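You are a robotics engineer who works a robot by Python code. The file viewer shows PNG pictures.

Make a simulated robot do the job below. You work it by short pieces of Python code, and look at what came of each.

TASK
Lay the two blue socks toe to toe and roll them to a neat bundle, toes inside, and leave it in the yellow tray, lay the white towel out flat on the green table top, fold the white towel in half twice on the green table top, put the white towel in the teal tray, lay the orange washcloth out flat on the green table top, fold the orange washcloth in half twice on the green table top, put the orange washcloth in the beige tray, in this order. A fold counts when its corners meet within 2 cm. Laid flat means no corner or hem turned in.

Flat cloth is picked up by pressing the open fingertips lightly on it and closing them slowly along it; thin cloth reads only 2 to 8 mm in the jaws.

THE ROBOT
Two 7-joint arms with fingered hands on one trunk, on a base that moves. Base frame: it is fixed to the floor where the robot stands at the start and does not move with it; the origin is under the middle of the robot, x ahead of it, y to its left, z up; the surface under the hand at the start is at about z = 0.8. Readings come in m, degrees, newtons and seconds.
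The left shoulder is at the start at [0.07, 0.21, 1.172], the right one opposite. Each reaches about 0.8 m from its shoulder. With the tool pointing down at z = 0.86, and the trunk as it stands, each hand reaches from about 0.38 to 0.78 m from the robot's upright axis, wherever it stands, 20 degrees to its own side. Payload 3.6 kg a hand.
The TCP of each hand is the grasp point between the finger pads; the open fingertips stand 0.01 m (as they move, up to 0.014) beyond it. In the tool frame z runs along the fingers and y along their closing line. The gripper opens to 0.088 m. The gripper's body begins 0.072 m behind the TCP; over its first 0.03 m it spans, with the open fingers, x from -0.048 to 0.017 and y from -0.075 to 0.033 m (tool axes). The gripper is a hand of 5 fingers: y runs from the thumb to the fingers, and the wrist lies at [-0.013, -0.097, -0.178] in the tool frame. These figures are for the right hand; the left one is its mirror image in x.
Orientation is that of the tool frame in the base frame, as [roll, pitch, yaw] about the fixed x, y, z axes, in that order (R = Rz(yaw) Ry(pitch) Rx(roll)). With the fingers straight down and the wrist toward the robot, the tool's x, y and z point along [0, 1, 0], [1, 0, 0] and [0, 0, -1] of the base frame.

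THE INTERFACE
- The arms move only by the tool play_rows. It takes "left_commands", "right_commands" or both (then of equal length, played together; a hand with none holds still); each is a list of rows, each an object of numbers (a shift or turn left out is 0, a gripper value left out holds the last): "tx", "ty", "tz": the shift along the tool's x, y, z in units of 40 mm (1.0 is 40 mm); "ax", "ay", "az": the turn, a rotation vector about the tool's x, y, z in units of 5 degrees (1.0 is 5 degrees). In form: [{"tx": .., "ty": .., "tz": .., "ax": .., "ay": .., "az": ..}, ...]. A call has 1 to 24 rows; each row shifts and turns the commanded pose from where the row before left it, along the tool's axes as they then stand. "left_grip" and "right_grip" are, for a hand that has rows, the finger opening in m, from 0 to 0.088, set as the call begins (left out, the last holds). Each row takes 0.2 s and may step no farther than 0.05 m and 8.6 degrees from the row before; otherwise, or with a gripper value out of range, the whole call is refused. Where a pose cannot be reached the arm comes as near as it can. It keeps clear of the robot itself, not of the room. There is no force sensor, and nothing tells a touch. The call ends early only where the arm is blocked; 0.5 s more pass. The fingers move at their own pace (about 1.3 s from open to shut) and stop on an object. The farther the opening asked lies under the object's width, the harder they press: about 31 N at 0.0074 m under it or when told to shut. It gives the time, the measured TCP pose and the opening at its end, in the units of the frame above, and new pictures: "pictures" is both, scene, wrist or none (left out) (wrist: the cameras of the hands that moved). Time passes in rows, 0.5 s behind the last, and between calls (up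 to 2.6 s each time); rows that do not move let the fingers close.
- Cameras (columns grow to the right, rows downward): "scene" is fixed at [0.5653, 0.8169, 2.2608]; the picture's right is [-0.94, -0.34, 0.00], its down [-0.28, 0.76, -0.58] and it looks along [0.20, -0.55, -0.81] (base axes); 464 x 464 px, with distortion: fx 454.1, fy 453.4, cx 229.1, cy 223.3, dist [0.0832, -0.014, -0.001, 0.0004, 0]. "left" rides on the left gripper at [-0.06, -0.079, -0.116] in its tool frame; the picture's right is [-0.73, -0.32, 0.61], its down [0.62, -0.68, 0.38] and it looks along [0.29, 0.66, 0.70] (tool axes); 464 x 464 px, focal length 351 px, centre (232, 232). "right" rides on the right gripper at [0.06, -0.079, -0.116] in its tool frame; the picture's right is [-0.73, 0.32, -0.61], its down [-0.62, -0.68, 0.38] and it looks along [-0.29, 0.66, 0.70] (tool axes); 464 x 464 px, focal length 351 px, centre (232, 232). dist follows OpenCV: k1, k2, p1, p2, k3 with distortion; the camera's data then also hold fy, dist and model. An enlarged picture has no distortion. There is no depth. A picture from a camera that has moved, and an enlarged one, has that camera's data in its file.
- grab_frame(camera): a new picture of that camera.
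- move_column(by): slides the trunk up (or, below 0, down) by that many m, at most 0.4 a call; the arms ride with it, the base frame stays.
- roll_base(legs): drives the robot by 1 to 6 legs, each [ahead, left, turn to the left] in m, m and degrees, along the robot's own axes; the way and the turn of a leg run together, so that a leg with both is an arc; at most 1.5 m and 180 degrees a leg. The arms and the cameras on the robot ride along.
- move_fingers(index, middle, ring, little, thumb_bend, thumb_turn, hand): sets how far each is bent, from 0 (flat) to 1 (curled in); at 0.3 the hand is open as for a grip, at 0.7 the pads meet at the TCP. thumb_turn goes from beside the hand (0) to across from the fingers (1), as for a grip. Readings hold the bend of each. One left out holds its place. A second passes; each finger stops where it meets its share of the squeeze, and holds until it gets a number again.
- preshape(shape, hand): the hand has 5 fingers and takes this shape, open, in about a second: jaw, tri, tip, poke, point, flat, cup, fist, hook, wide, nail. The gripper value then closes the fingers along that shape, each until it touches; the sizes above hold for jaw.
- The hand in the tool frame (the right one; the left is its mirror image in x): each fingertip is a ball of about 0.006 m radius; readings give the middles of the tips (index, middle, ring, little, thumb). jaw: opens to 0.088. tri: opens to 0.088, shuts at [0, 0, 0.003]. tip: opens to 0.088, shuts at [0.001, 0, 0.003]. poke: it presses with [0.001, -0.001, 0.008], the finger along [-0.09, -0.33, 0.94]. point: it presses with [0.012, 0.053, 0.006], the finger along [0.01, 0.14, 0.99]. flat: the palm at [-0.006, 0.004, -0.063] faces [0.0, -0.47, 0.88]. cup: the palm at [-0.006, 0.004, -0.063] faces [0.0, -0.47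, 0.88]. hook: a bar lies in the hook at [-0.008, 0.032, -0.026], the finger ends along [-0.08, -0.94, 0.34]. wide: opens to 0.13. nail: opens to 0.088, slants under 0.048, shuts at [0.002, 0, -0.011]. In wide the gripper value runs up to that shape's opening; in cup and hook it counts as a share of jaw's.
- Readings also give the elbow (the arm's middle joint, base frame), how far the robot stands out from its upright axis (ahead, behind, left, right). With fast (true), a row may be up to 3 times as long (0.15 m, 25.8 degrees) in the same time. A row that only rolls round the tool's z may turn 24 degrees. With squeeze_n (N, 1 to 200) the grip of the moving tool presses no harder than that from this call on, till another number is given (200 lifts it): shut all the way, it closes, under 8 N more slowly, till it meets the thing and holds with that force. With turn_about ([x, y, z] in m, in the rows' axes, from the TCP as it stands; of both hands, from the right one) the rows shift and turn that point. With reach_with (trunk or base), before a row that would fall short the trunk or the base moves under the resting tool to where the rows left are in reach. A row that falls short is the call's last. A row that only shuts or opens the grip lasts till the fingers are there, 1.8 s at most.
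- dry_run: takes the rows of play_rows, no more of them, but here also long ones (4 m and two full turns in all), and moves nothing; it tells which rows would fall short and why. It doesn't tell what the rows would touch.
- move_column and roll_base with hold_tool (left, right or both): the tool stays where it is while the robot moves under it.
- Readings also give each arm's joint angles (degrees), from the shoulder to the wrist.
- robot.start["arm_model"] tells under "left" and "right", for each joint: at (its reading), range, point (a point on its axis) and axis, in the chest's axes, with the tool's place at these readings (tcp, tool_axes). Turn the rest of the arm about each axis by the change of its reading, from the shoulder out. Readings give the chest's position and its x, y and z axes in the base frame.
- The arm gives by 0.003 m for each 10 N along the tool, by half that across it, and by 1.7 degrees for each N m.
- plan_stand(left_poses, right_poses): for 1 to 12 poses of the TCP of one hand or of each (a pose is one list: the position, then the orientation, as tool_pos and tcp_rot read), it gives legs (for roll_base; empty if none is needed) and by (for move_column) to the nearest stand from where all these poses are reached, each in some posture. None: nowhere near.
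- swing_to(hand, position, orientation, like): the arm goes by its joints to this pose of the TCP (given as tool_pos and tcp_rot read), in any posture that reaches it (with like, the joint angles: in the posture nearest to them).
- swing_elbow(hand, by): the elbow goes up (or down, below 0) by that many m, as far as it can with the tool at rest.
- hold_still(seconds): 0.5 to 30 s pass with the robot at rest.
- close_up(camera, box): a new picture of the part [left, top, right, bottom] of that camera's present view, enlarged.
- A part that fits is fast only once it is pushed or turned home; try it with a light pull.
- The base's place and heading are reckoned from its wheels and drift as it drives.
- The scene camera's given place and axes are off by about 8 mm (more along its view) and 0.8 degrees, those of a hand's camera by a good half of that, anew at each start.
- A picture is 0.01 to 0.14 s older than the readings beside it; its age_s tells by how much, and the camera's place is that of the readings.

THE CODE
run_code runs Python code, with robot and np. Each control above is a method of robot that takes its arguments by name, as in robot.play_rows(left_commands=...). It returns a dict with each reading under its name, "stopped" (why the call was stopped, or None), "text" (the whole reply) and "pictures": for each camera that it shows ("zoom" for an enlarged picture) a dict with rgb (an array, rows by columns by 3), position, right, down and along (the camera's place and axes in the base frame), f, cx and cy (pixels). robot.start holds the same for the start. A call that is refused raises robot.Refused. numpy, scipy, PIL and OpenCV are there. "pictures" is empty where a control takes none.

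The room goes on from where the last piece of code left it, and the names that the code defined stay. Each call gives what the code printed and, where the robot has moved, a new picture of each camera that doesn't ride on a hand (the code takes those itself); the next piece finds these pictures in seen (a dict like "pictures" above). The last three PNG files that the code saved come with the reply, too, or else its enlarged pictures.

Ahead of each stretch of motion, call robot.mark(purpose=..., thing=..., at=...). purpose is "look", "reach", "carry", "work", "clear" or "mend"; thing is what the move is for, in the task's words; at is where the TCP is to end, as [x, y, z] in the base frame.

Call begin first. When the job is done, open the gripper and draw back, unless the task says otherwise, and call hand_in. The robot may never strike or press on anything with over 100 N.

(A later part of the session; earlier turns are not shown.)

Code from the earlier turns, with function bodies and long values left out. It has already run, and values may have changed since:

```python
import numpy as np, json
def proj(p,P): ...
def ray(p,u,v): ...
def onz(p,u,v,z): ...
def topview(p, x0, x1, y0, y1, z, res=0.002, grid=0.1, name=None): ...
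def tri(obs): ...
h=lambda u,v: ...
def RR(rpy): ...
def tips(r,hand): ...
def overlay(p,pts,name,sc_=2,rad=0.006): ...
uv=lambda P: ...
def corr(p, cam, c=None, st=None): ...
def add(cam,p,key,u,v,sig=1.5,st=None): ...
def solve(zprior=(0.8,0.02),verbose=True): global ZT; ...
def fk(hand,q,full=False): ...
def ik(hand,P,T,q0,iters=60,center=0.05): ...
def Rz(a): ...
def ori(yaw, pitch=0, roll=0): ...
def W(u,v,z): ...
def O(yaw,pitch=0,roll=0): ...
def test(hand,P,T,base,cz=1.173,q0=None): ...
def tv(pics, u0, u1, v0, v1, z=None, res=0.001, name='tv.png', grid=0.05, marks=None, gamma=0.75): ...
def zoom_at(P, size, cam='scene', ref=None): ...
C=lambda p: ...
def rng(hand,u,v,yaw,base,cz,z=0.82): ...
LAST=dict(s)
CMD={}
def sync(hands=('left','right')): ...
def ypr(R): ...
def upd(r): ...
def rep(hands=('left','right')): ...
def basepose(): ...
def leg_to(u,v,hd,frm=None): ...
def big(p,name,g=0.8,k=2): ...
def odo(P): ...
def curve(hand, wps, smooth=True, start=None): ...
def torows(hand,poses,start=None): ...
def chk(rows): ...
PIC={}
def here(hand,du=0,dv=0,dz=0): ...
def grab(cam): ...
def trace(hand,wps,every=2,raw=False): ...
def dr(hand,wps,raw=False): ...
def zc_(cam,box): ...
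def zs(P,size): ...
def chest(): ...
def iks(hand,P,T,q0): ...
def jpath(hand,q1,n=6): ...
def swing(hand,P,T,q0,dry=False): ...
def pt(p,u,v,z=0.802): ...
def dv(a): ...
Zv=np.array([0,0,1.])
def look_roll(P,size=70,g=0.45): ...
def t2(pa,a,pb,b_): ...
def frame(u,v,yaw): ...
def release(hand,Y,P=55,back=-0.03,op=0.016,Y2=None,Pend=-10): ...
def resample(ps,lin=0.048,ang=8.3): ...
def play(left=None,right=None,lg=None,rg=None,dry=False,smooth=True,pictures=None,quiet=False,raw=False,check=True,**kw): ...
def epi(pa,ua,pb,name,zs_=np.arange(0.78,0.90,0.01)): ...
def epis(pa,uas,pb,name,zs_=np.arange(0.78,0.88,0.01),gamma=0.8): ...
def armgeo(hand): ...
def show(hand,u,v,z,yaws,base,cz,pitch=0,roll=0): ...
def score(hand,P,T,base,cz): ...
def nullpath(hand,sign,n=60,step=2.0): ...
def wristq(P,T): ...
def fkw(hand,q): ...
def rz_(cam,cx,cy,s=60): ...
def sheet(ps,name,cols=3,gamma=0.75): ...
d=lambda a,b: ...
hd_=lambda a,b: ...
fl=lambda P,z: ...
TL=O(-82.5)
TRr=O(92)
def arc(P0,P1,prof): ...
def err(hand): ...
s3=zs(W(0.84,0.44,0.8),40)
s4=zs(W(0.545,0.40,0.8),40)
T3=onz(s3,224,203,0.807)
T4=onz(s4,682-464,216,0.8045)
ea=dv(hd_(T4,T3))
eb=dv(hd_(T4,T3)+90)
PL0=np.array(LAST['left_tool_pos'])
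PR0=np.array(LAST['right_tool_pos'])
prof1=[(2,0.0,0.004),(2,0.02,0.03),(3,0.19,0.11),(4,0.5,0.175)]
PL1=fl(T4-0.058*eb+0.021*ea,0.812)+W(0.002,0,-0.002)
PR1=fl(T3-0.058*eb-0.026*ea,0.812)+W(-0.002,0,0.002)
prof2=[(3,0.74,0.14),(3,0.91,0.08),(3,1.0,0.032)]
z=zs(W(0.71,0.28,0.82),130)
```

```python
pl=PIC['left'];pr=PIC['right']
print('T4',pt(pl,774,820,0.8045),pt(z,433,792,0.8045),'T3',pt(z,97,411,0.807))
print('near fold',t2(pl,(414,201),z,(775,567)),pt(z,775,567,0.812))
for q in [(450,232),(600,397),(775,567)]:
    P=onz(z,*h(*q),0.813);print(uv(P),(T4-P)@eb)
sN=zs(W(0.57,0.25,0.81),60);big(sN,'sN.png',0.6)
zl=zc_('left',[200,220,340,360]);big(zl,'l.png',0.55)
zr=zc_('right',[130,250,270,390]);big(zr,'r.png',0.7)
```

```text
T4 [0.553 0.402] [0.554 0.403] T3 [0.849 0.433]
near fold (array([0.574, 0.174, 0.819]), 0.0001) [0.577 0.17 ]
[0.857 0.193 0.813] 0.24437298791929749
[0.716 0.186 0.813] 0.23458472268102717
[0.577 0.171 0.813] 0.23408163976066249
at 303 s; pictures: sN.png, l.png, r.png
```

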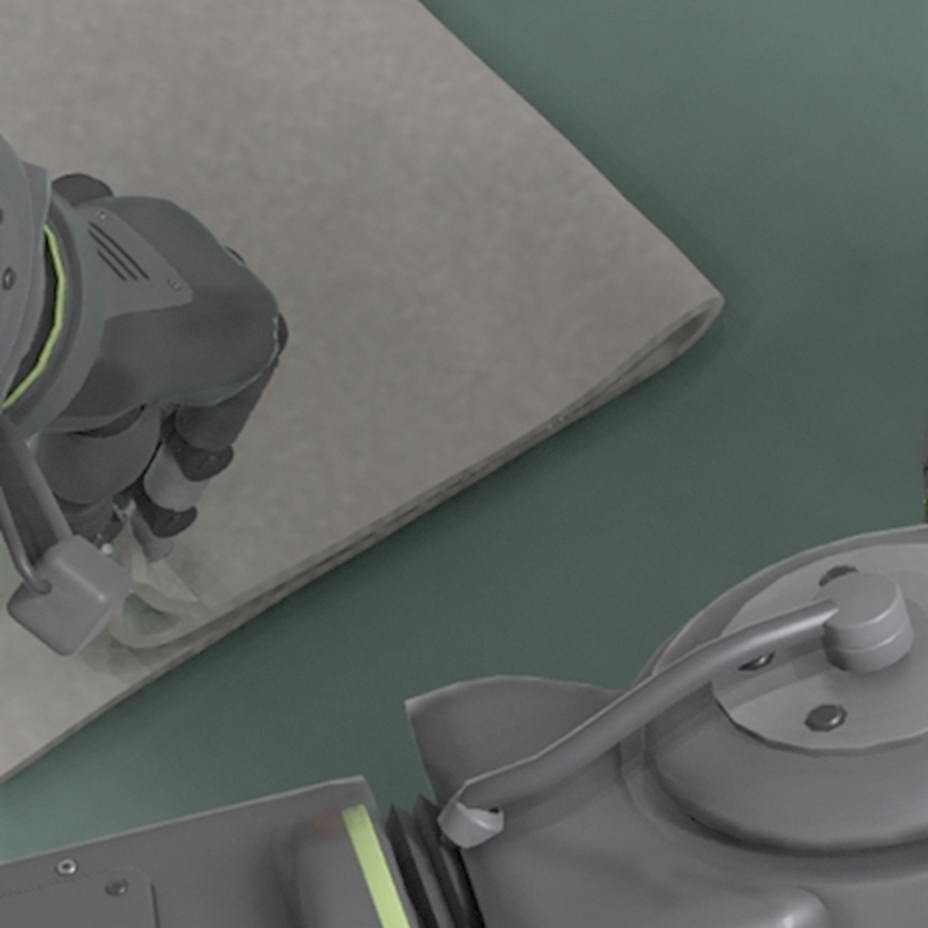

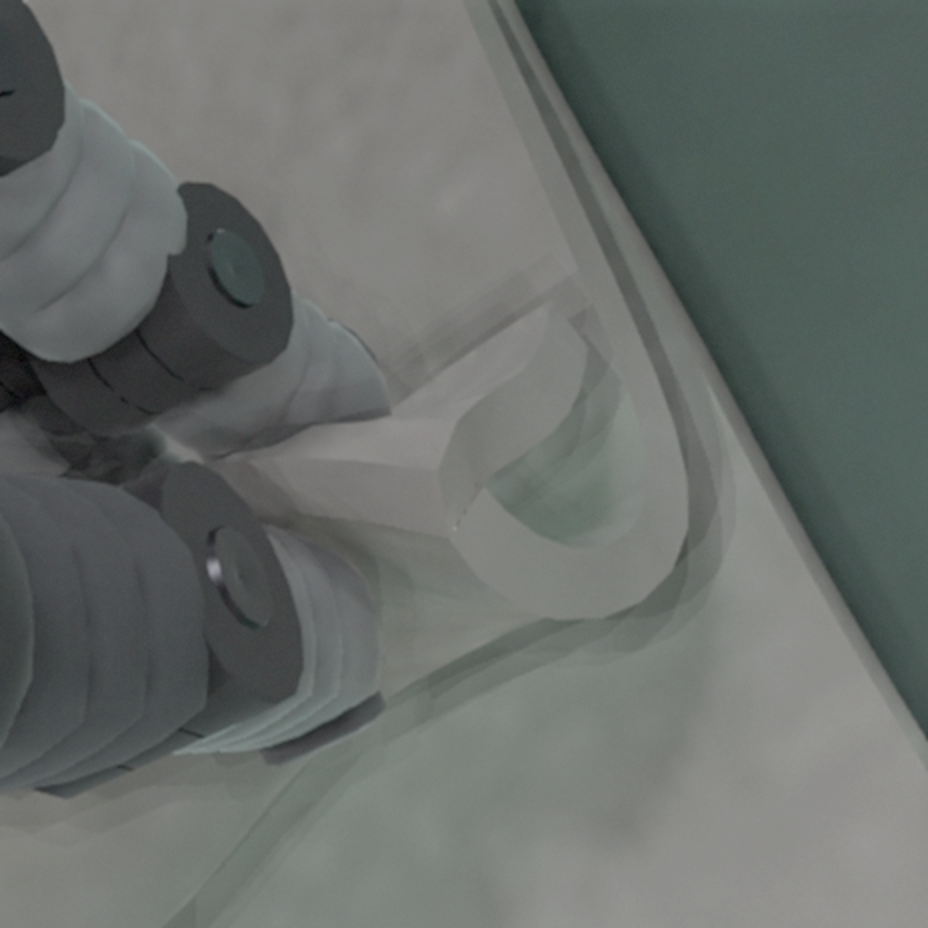

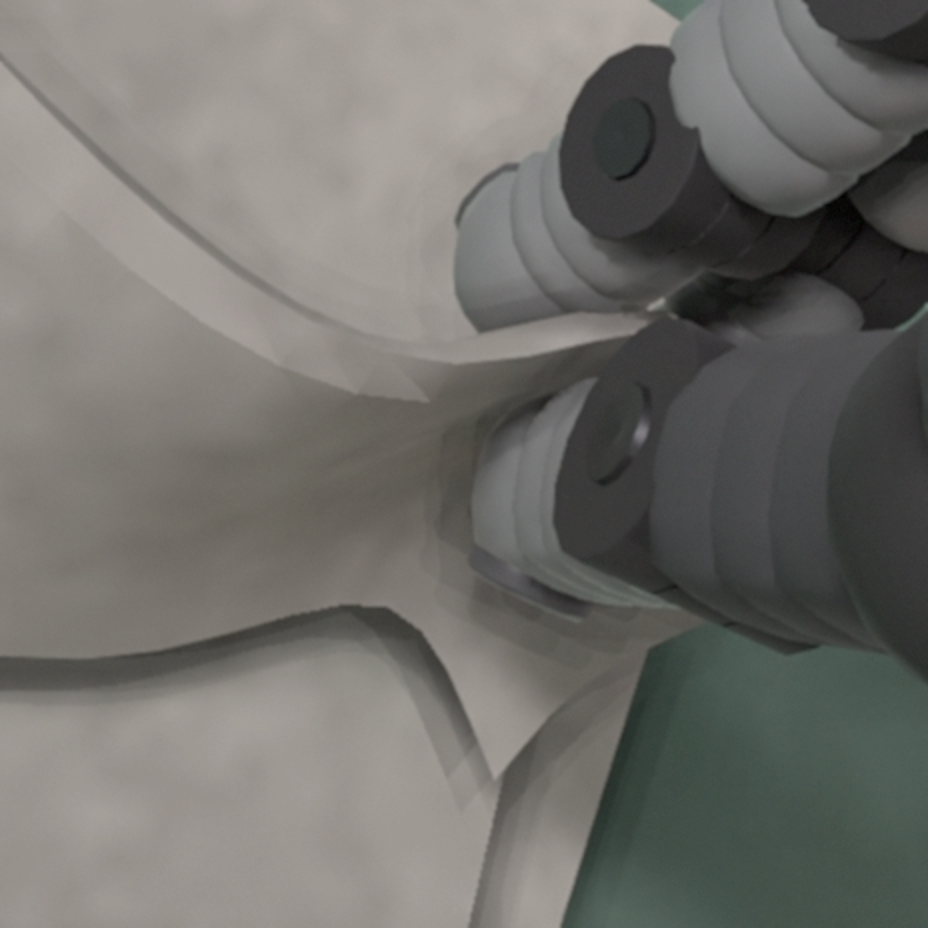

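```python
T3=onz(z,*h(97,411),0.807)*0.5+T3*0.5
def fp(D,H):  # hand places at distance D from the lower hem and height H
    return fl(T4-D*eb+0.021*ea,0.812+H-0.002)+W(0.001,0,0),fl(T3-D*eb-0.022*ea,0.812+H+0.002)+W(-0.001,-0.002,0)
pp=[(3,0.125,0.085),(3,0.222,0.145),(3,0.165,0.125),(3,0.108,0.077),(3,0.069,0.036)]
robot.mark(purpose='mend',thing='white towel',at=[float(x) for x in fp(0.069,0.036)[1]])
play(left=[(n,fp(D,H)[0],TL) for n,D,H in pp],right=[(n,fp(D,H)[1],TRr) for n,D,H in pp],pictures='wrist')
z=zs(W(0.71,0.28,0.82),130); big(z,'z.png');big(PIC['left'],'l.png');big(PIC['right'],'r.png')
```

```text
t 306.4 stopped None base [ 0.281  0.188 14.3  ] chest z 1.1703
  left [0.5822 0.3376 0.8467] [-82.7  -0.2  -0.3] err mm [1.8 0.3 0.7] w 0.0 q [57, 52, -83, 127, 80, -53, -29] elb [0.412 0.673 1.058] bend [0.7, 0.7, 0.72, 0.72, 0.7, 1.0] tipz [0.8434 0.8429 0.846  0.8559 0.8431]
  right [0.8365 0.3623 0.8501] [91.7  0.   0. ] err mm [3.6 0.2 0.1] w 0.0 q [85, 13, -110, 63, 123, -38, -45] elb [0.7   0.035 1.133] bend [0.7, 0.7, 0.72, 0.72, 0.7, 1.0] tipz [0.8471 0.8449 0.8501 0.8604 0.8462]
at 306 s; pictures: scene, z.png, l.png, r.png
```

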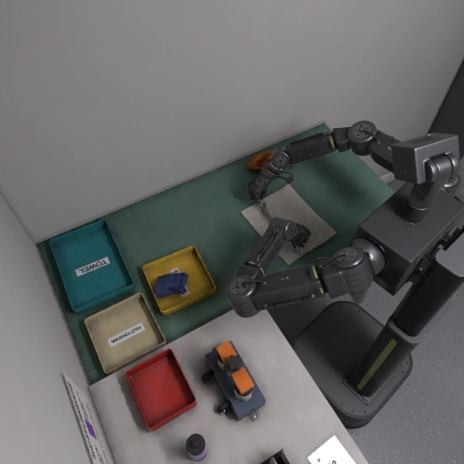

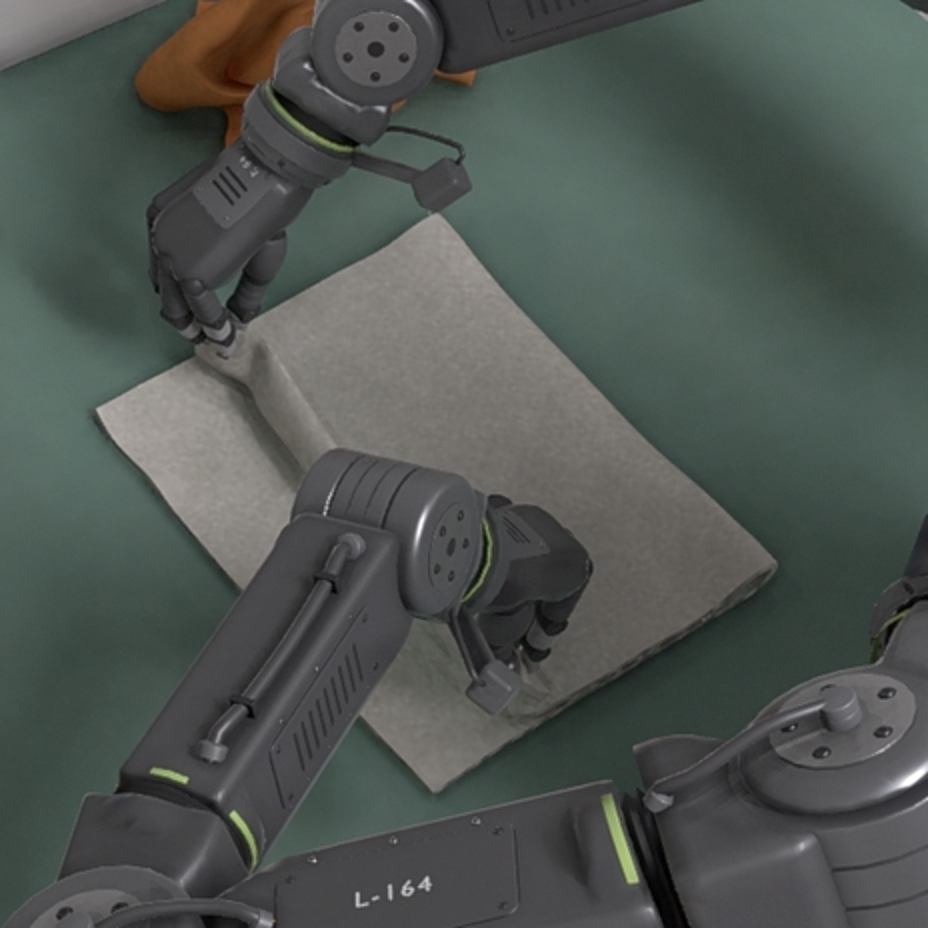

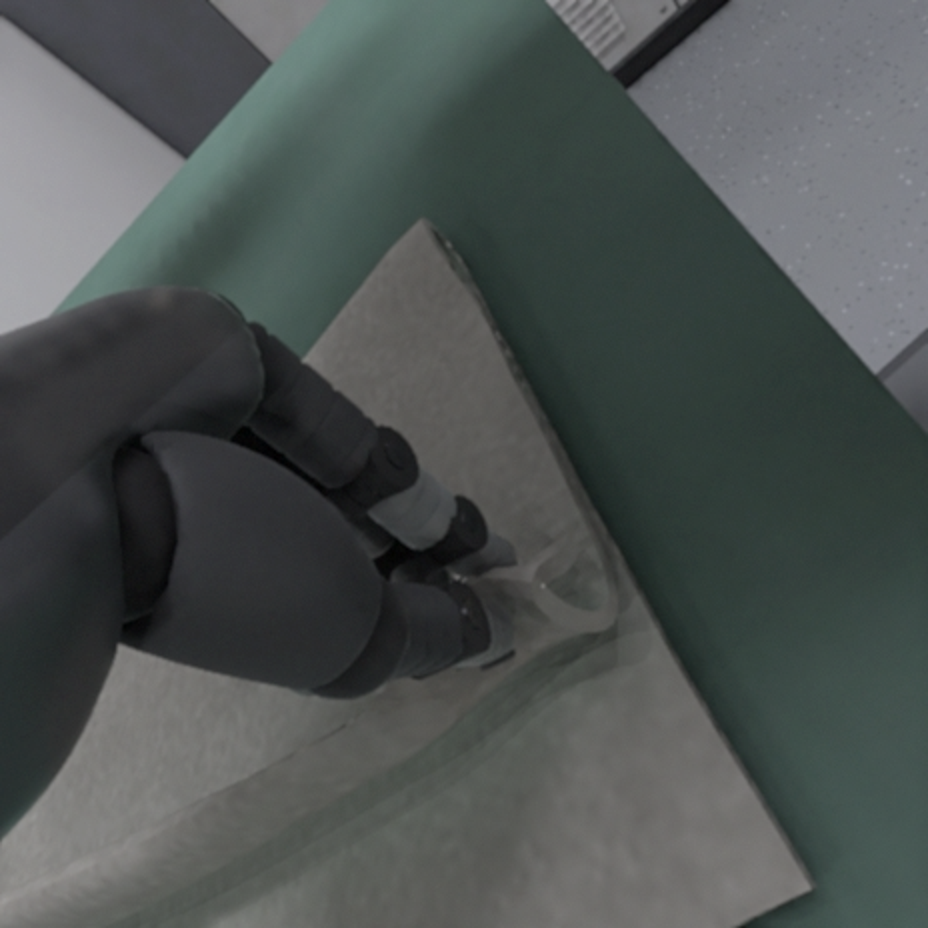

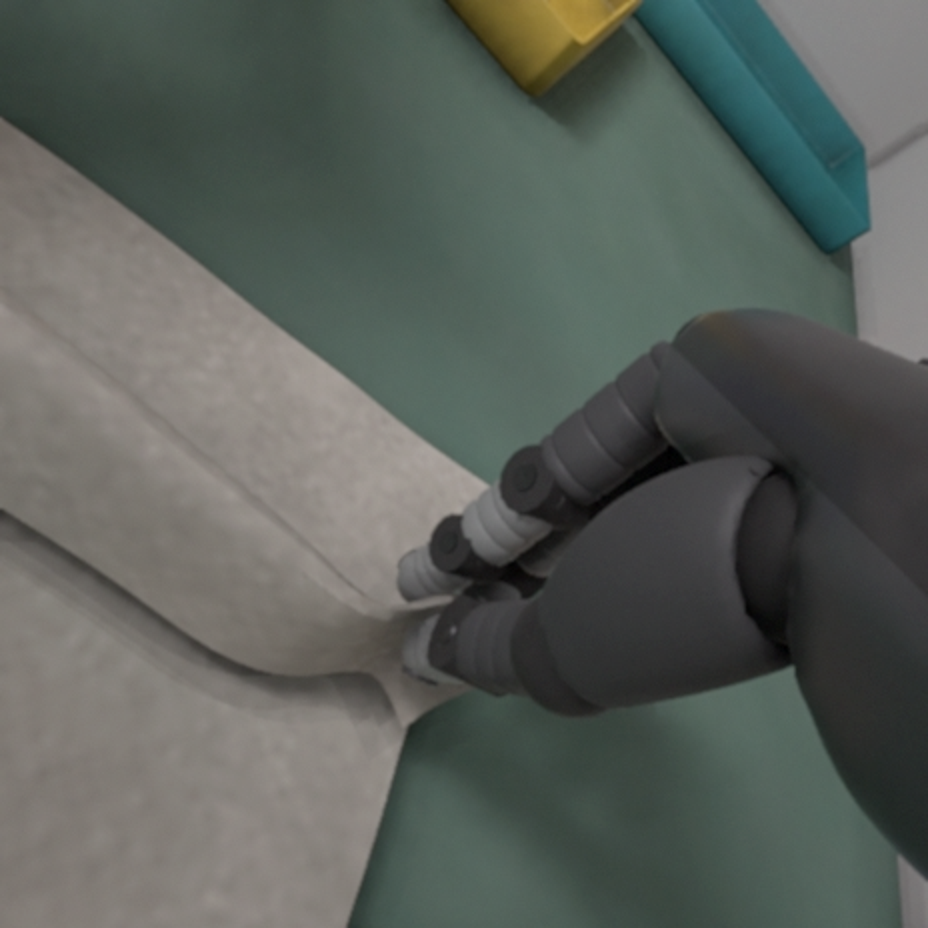

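```python
a,b=fp(0.052,0.038);b=b-0.004*ea
robot.mark(purpose='work',thing='white towel',at=[float(x) for x in b])
play(left=[(2,a,TL)],right=[(2,b,TRr)],quiet=True)
robot.mark(purpose='clear',thing='white towel',at=[float(x) for x in b+0.07*Zv])
play(left=[(1,a+0.004*Zv,TL),(4,a+0.07*Zv,TL)],right=[(1,b+0.004*Zv,TRr),(4,b+0.07*Zv,TRr)],lg=0.03,rg=0.03,pictures='wrist')
z=zs(W(0.71,0.28,0.82),130); big(z,'z.png');big(grab('left'),'l.png');big(grab('right'),'r.png')
```

```text
t 309.1 stopped None base [ 0.281  0.188 14.3  ] chest z 1.1685
  left [0.5787 0.3556 0.9187] [-82.8  -0.2  -0.1] err mm [0.3 1.4 0.7] w 0.0301 q [66, 58, -79, 133, 90, -58, -28] elb [0.408 0.688 1.098] bend [0.56, 0.56, 0.56, 0.57, 0.56, 1.0] tipz [0.9157 0.9161 0.9189 0.9286 0.9164]
  right [0.8289 0.3808 0.9211] [91.7  0.  -0.1] err mm [ 1.8  2.2 -0.9] w 0.0299 q [94, 13, -112, 68, 125, -40, -38] elb [0.704 0.035 1.181] bend [0.56, 0.57, 0.57, 0.56, 0.56, 1.0] tipz [0.9186 0.9183 0.9212 0.931  0.918 ]
at 309 s; pictures: scene, z.png, l.png, r.png
```

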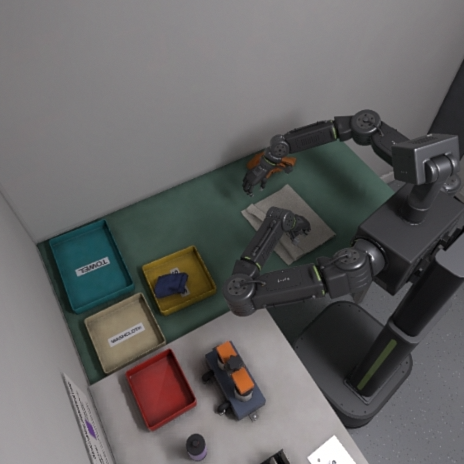

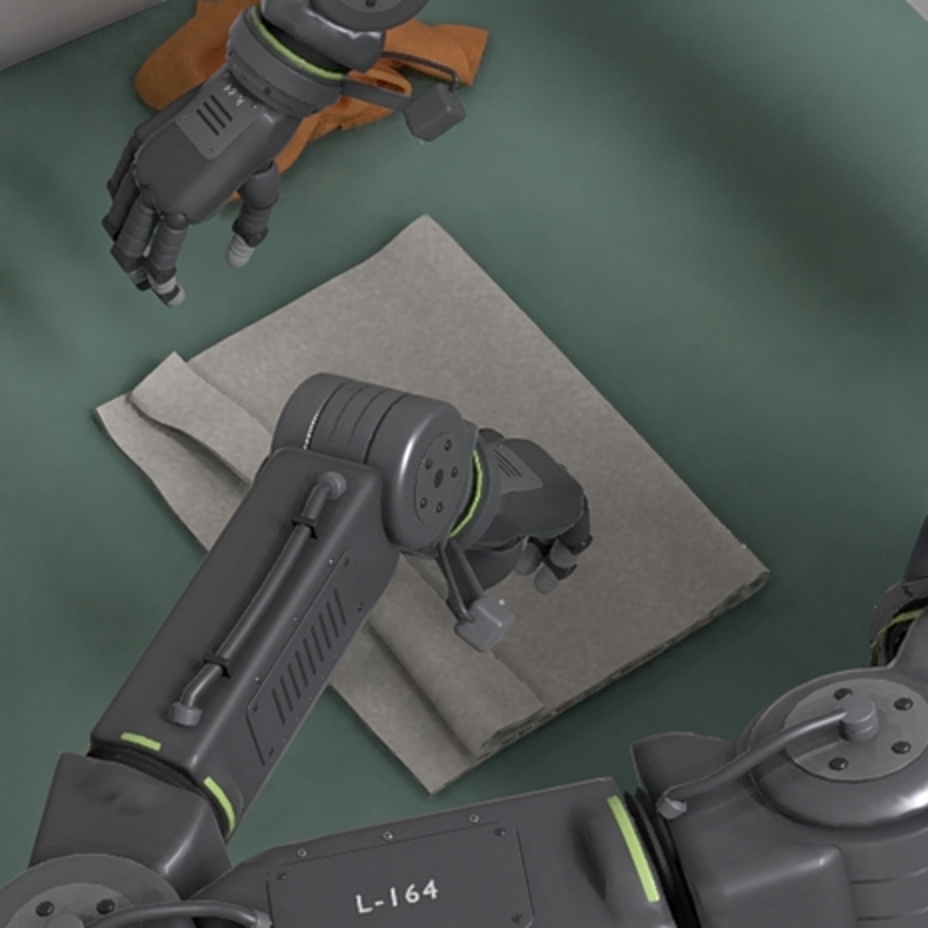

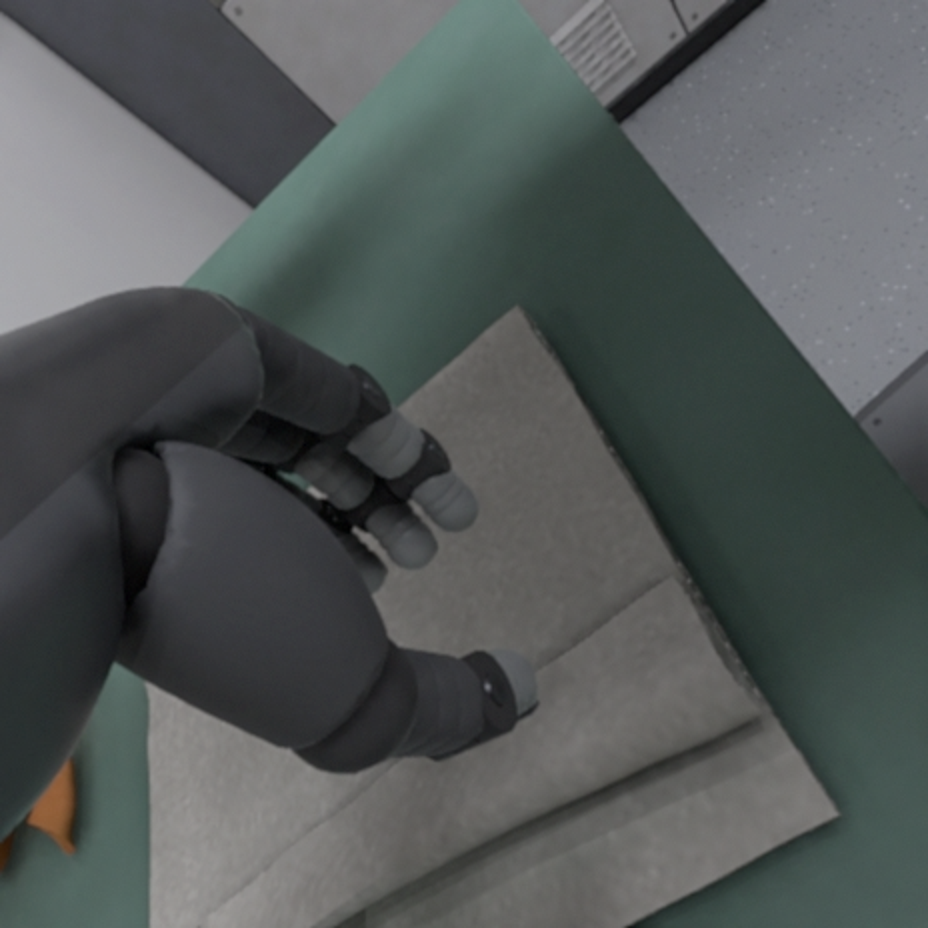

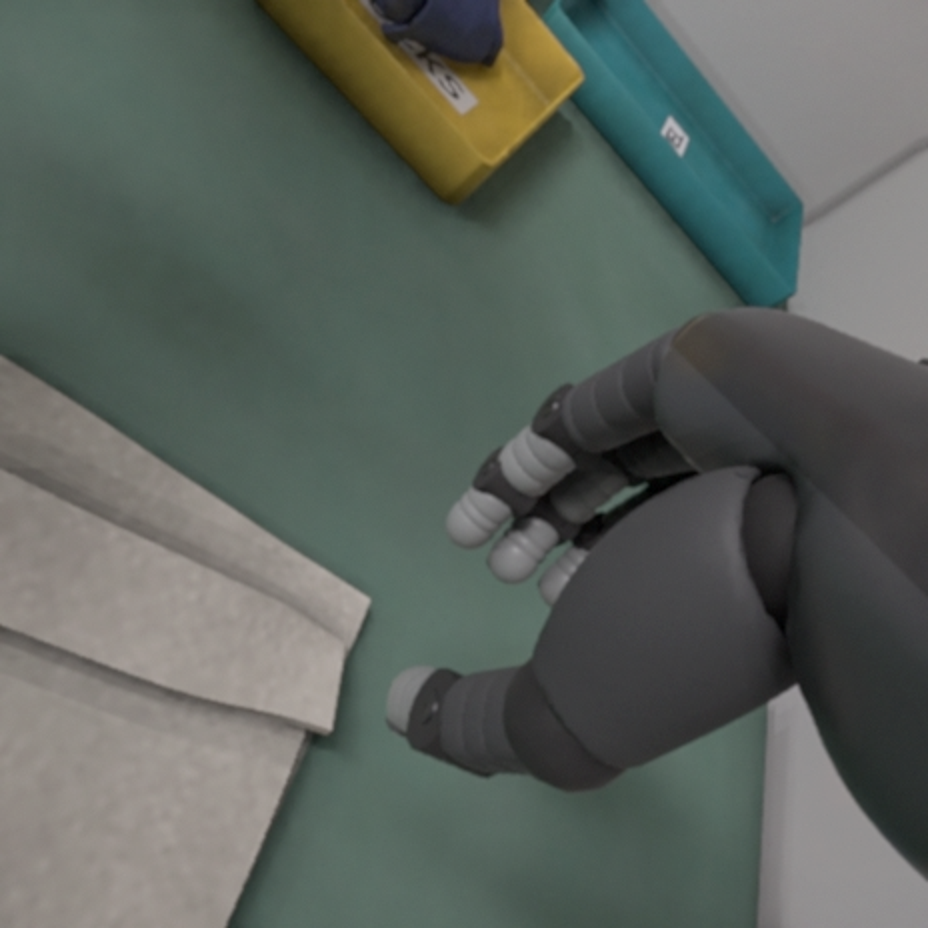

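```python
pl=PIC['left'];pr=PIC['right']
zl=zc_('left',[310,270,440,420][:2]+[450,410]);zr=zc_('right',[110,270,230,390])
sN=zs(W(0.565,0.36,0.81),36);sF=zs(W(0.85,0.39,0.81),36)
sheet([zl,sN,zr,sF],'s.png',2,0.6)
sM=zs(W(0.58,0.2,0.81),36);big(sM,'sM.png',0.55)
```

```text
at 309 s; pictures: s.png, sM.png
```

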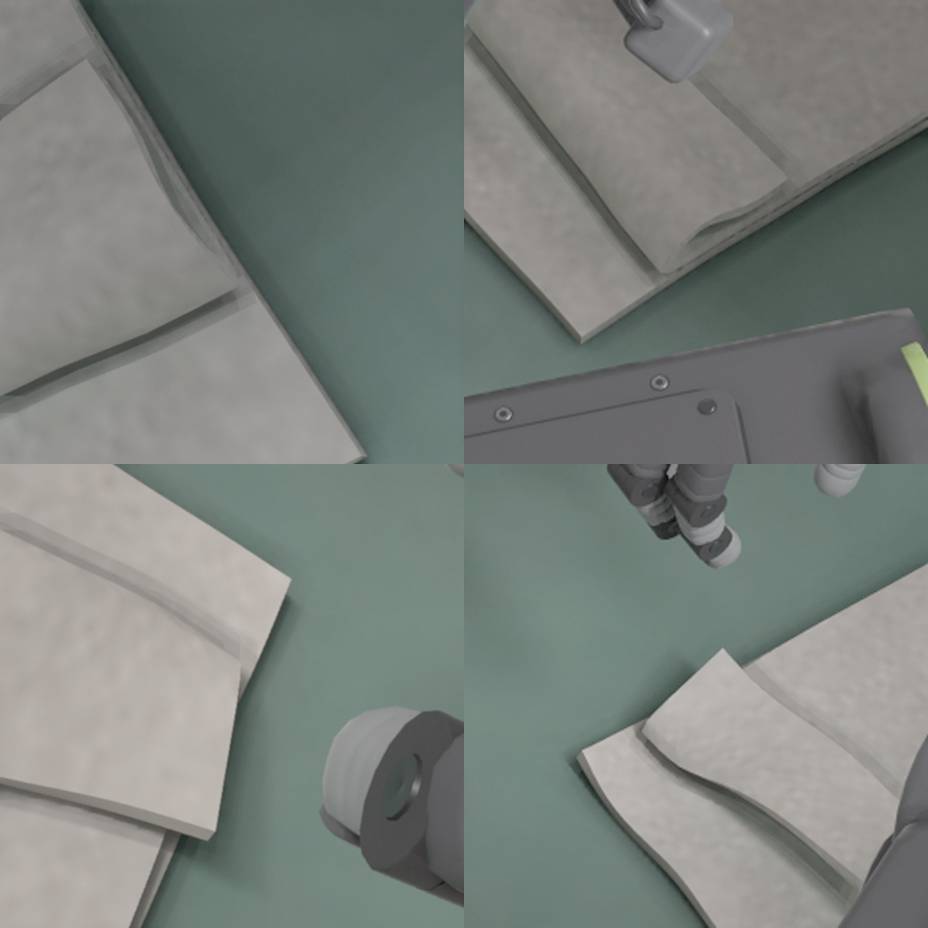

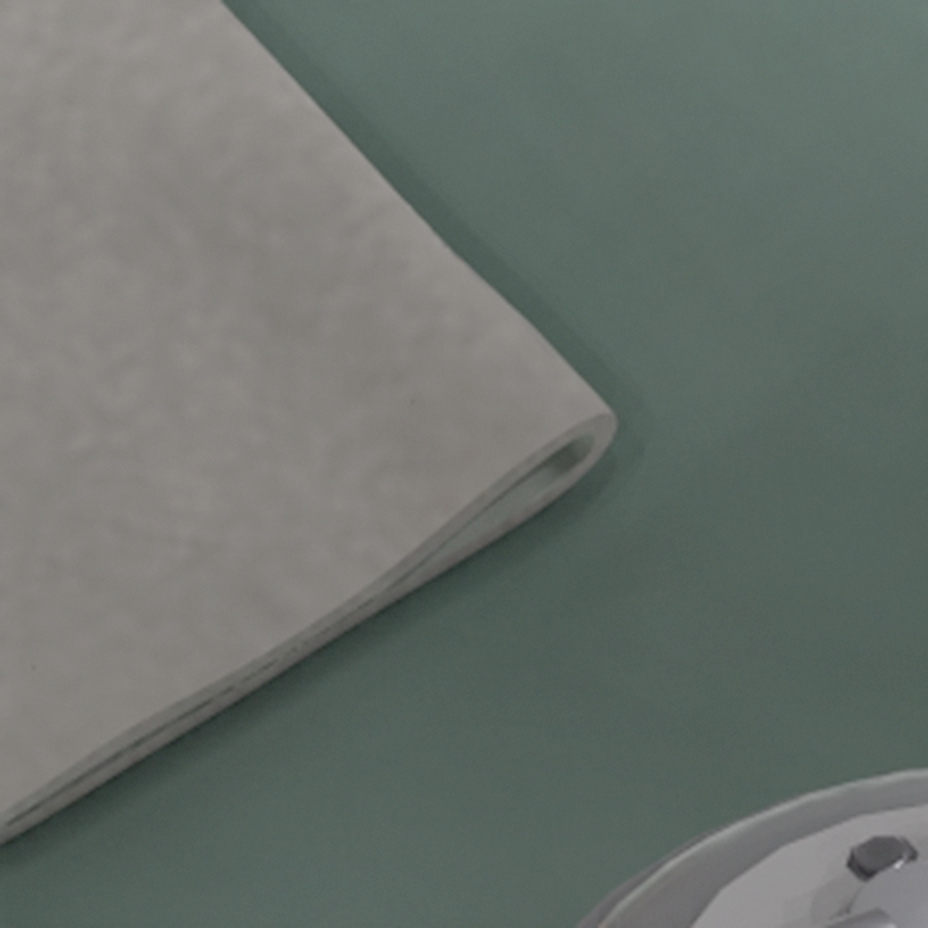

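```python
def X3(pa,a,pb,b_):
    X,e=tri([(pa,*a),(pb,*b_)]);return X,round(float(e[0]),4)
res={}
res['T4']=X3(zl,(363,457),sN,(580-464,338))
res['flapN']=X3(zl,(88,60),sN,(786-464,180))
res['foldN']=X3(zl,(238,283),sN,(665-464,268))
res['T3']=X3(zr,(291,579-464),sF,(582-464,751-464))
res['flapF']=X3(zr,(216,832-464),sF,(723-464,649-464))
res['foldF']=X3(zr,(241,662-464),sF,(643-464,729-464))
T4=res['T4'][0];T3=res['T3'][0]
ea=dv(hd_(T4,T3));eb=dv(hd_(T4,T3)+90);print(hd_(T4,T3))
ab=lambda P:(round(float((P-T4)@ea),4),round(float((P-T4)@eb),4),round(float(P[2]),4))
for k,(X,e) in res.items():print(k,uv(X),ab(X),e)
print('main near',ab(onz(sM,*h(617,425),0.811)),'main far',ab(onz(z,*h(428,213),0.815)))
```

```text
5.8
T4 [0.554 0.404 0.803] (0.0, 0.0, 0.8026) 0.0005
flapN [0.562 0.33  0.82 ] (0.0004, -0.0741, 0.8195) 0.0006
foldN [0.556 0.376 0.815] (-0.0005, -0.0286, 0.8148) 0.0
T3 [0.847 0.434 0.812] (0.2947, -0.0002, 0.8116) 0.0004
flapF [0.852 0.381 0.825] (0.2939, -0.053, 0.8248) 0.0001
foldF [0.845 0.413 0.812] (0.291, -0.0204, 0.8121) 0.0002
main near (-0.0022, -0.2303, 0.811) main far (0.2976, -0.2382, 0.815)
at 309 s; pictures: none, as the robot has not moved
```

```python
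AB=lambda a,b,z:fl(T4+a*ea+b*eb,z)
for q in [(88,60),(45,90),(0,120)]:print('near',ab(onz(zl,*q,0.8195)))
for q in [(216,368),(140,345),(70,328),(0,314)]:print('far',ab(onz(zr,*q,0.824)),ab(onz(zr,*q,0.82)))
print('far scene',[ab(onz(sF,q[0]-464,q[1]-464,0.823)) for q in [(723,649),(748,677),(790,720)]])
print('near scene',[ab(onz(sN,q[0]-464,q[1],0.8195)) for q in [(786,180),(740,128),(700,88)]])
yL=hd_(T4,T3)-90;TL2=O(yL,30);TR2=O(86,-30)
op=0.022;hw=op/2+0.0062
def tcp_for(T,tip_tool,Pw): return Pw-T@np.array(tip_tool)
PLe=tcp_for(TL2,[0.0,hw,0.003],AB(0.02,-0.071,0.8152));PRe=tcp_for(TR2,[0,-hw,0.003],AB(0.276,-0.054,0.816))
print(ab(PLe),ab(PRe))
WL=[(4,PLe-0.016*eb+0.03*Zv,TL2),(2,PLe-0.014*eb,TL2),(2,PLe,TL2)]
WR=[(4,PRe-0.016*eb+0.03*Zv,TR2),(2,PRe-0.014*eb,TR2),(2,PRe,TR2)]
play(left=WL,right=WR,dry=True);trace('left',WL);trace('right',WR)
```

```text
near (0.0004, -0.0747, 0.8195)
near (0.0106, -0.0745, 0.8195)
near (0.0215, -0.0745, 0.8195)
far (0.2941, -0.0527, 0.824) (0.2958, -0.0514, 0.82)
far (0.2806, -0.0552, 0.824) (0.282, -0.0539, 0.82)
far (0.269, -0.0579, 0.824) (0.2702, -0.0567, 0.82)
far (0.2583, -0.0608, 0.824) (0.2593, -0.0596, 0.82)
far scene [(0.2951, -0.0538, 0.823), (0.2818, -0.0536, 0.823), (0.2611, -0.0542, 0.823)]
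near scene [(0.0004, -0.0734, 0.8195), (0.0215, -0.074, 0.8195), (0.0386, -0.0733, 0.8195)]
(0.02, -0.0576, 0.8264) (0.2783, -0.0408, 0.8272)
8 rows: every row is in reach
2 [ 78.  44. -96. 130.  79. -63. -12.] 0.0 0.0 elb [0.475 0.656 1.116] wr [0.587 0.387 1.084]
4 [  89.   28. -112.  124.   77.  -65.   -0.] 0.0 0.0 elb [0.538 0.6   1.153] wr [0.594 0.329 1.059]
6 [  86.   28. -114.  122.   72.  -63.   -0.] 0.0 0.0 elb [0.538 0.598 1.135] wr [0.594 0.331 1.029]
8 [  85.   31. -114.  123.   72.  -64.   -2.] 0.0 0.0 elb [0.527 0.61  1.134] wr [0.593 0.345 1.029]
2 [ 75.  22. -89.  71. 111. -36. -44.] 0.0 0.0 elb [ 0.694 -0.01   1.09 ] wr [0.843 0.236 1.036]
4 [ 54.  22. -68.  69. 112. -34. -63.] 0.0 0.0 elb [ 0.657 -0.024  1.006] wr [0.837 0.202 0.963]
6 [ 48.  18. -60.  64. 108. -38. -68.] 0.0 0.0 elb [ 0.64  -0.007  0.98 ] wr [0.837 0.204 0.933]
8 [ 47.  15. -56.  62. 103. -39. -67.] 0.0 0.0 elb [0.636 0.008 0.975] wr [0.835 0.218 0.933]
at 309 s; pictures: scene
```

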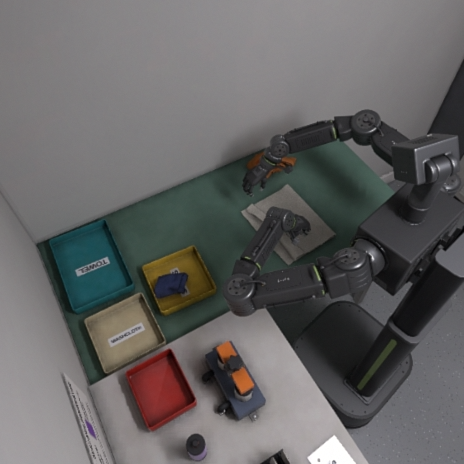

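```python
robot.mark(purpose='mend',thing='white towel',at=[float(x) for x in PRe])
PRe=PRe-0.002*eb
WL=[(4,PLe-0.016*eb+0.028*Zv,TL2),(2,PLe-0.014*eb+0.002*Zv,TL2)]
WR=[(4,PRe-0.016*eb+0.028*Zv,TR2),(2,PRe-0.014*eb+0.002*Zv,TR2)]
play(left=WL,right=WR,lg=op,rg=op,pictures='wrist')
zl=zc_('left',[170,200,350,380]);zr=zc_('right',[114,200,294,380])
sN=zs(W(0.565,0.34,0.81),36);sF=zs(W(0.84,0.38,0.81),36)
big(zl,'l.png',0.55);big(zr,'r.png',0.7);sheet([sN,sF],'s.png',2,0.6)
print([ab(t) for t in tips(LAST,'left')]);print([ab(t) for t in tips(LAST,'right')])
```

```text
t 310.9 stopped None base [ 0.281  0.188 14.3  ] chest z 1.1668
  left [0.5815 0.3351 0.83  ] [-84.7  29.9  -0.1] err mm [0.4 0.2 1.6] w 0.021 q [81, 30, -108, 123, 71, -68, -2] elb [0.526 0.605 1.112] bend [0.6, 0.6, 0.6, 0.6, 0.61, 1.0] tipz [0.8189 0.8194 0.8219 0.829  0.8363]
  right [0.8367 0.3751 0.8291] [ 86.3 -29.9   0.1] err mm [ 0.2 -0.6 -0.1] w 0.0233 q [60, 23, -82, 66, 134, -27, -77] elb [ 0.67  -0.023  1.021] bend [0.6, 0.61, 0.6, 0.6, 0.6, 1.0] tipz [0.8345 0.8349 0.8382 0.8468 0.8181]
[(0.0153, -0.0845, 0.8189), (0.0297, -0.0846, 0.8194), (0.0432, -0.0865, 0.8219), (0.0563, -0.094, 0.829), (0.0213, -0.0543, 0.8363)]
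[(0.2766, -0.0405, 0.8345), (0.2899, -0.0422, 0.8349), (0.3028, -0.0468, 0.8382), (0.3158, -0.0522, 0.8468), (0.2755, -0.0725, 0.8181)]
at 311 s; pictures: scene, l.png, r.png, s.png
```

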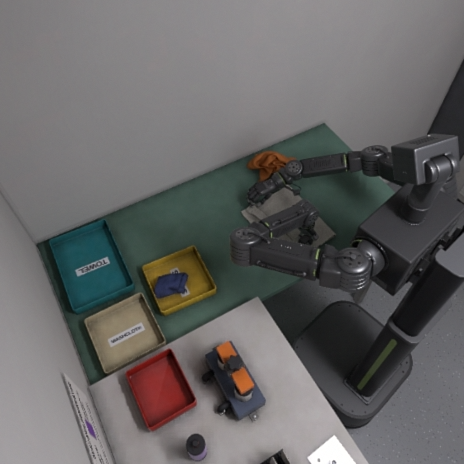

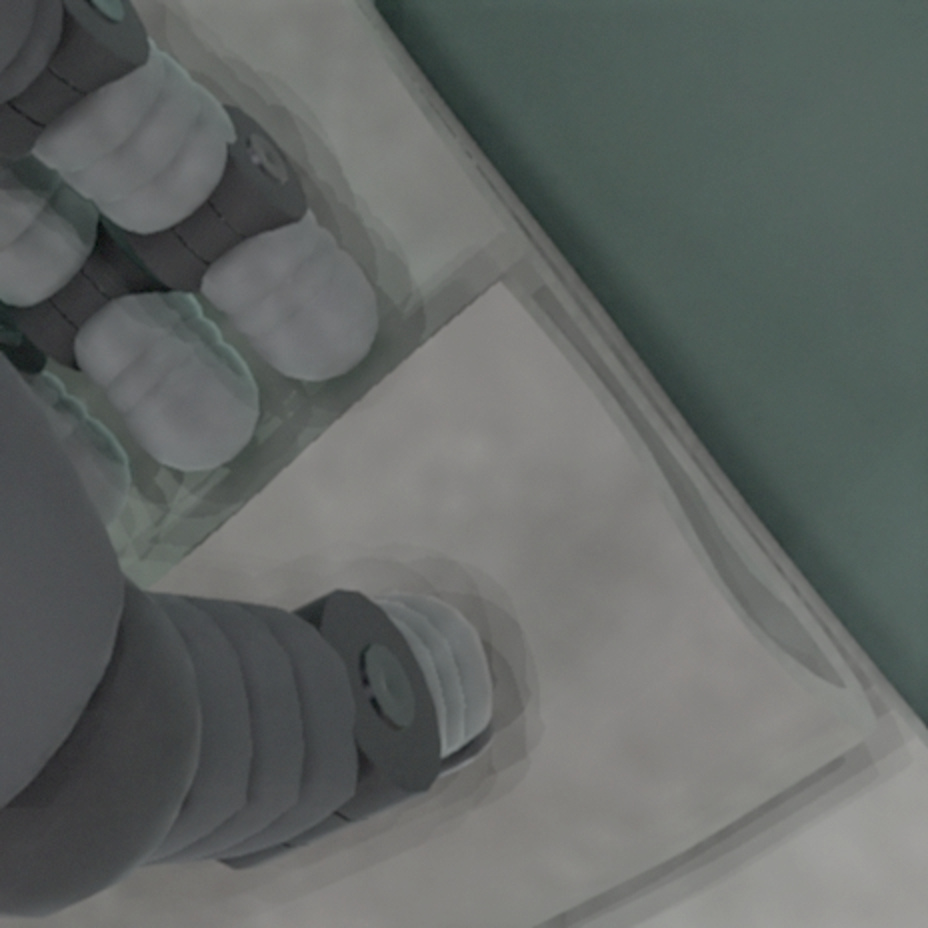

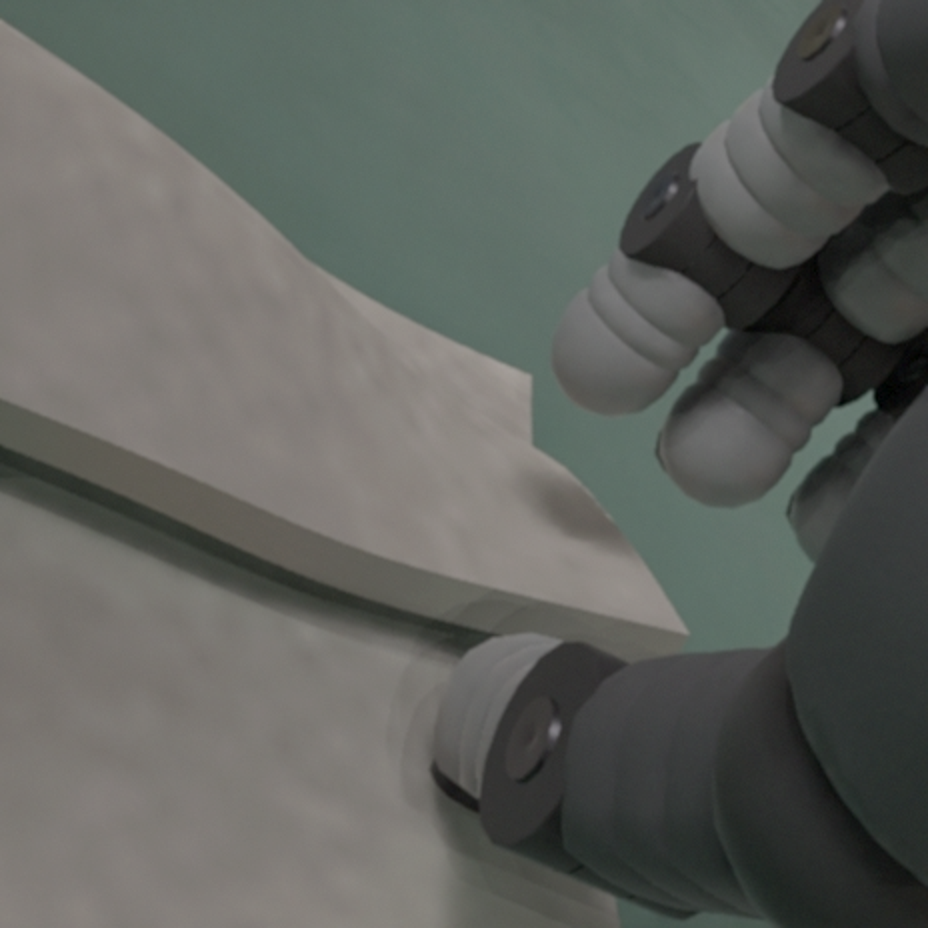

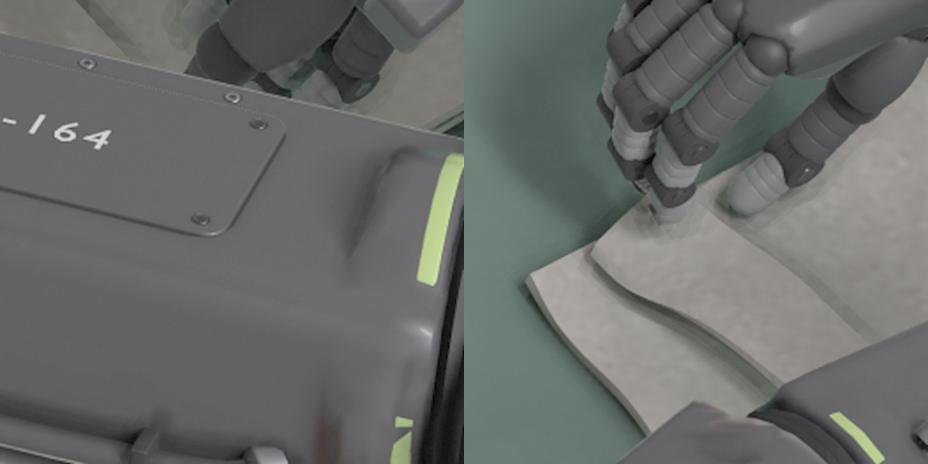

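```python
print(ab(X3(zr,h(690,633),sF,(723-464-4,649-464-3))[0]))
PL=CMD['left'][0];PR=CMD['right'][0]
WL=[(1,PL-0.0038*Zv,TL2),(3,PL-0.004*Zv+0.014*eb,TL2)]
WR=[(1,PR-0.0028*Zv,TR2),(3,PR-0.003*Zv+0.018*eb,TR2)]
play(left=WL,right=WR,pictures='wrist')
zl=zc_('left',[170,200,350,380]);zr=zc_('right',[114,200,294,380])
sF=zs(W(0.84,0.38,0.81),36)
big(zl,'l.png',0.55);big(zr,'r.png',0.7);big(sF,'s.png',0.6)
print([ab(t) for t in tips(LAST,'left')]);print([ab(t) for t in tips(LAST,'right')])
```

```text
(0.2833, -0.0627, 0.828)
t 313.0 stopped None base [ 0.281  0.188 14.3  ] chest z 1.1668
  left [0.5795 0.3486 0.8255] [-84.7  29.8  -0.1] err mm [-0.2 -0.2  1.1] w 0.0219 q [81, 33, -109, 124, 70, -68, -4] elb [0.514 0.613 1.114] bend [0.6, 0.61, 0.6, 0.6, 0.61, 1.0] tipz [0.8141 0.8149 0.8174 0.8246 0.8323]
  right [0.8359 0.3936 0.8252] [ 86.3 -29.9   0.1] err mm [ 1.2 -0.1 -1. ] w 0.0212 q [60, 19, -82, 62, 133, -27, -77] elb [ 0.667 -0.003  1.021] bend [0.6, 0.61, 0.6, 0.6, 0.62, 1.0] tipz [0.8306 0.831  0.8343 0.8429 0.8145]
[(0.0142, -0.0711, 0.8141), (0.0291, -0.0709, 0.8149), (0.0425, -0.0728, 0.8174), (0.0557, -0.0803, 0.8246), (0.0199, -0.0413, 0.8323)]
[(0.2776, -0.0221, 0.8306), (0.2909, -0.0237, 0.831), (0.3038, -0.0284, 0.8343), (0.3168, -0.0337, 0.8429), (0.2771, -0.0524, 0.8145)]
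at 313 s; pictures: scene, l.png, r.png, s.png
```

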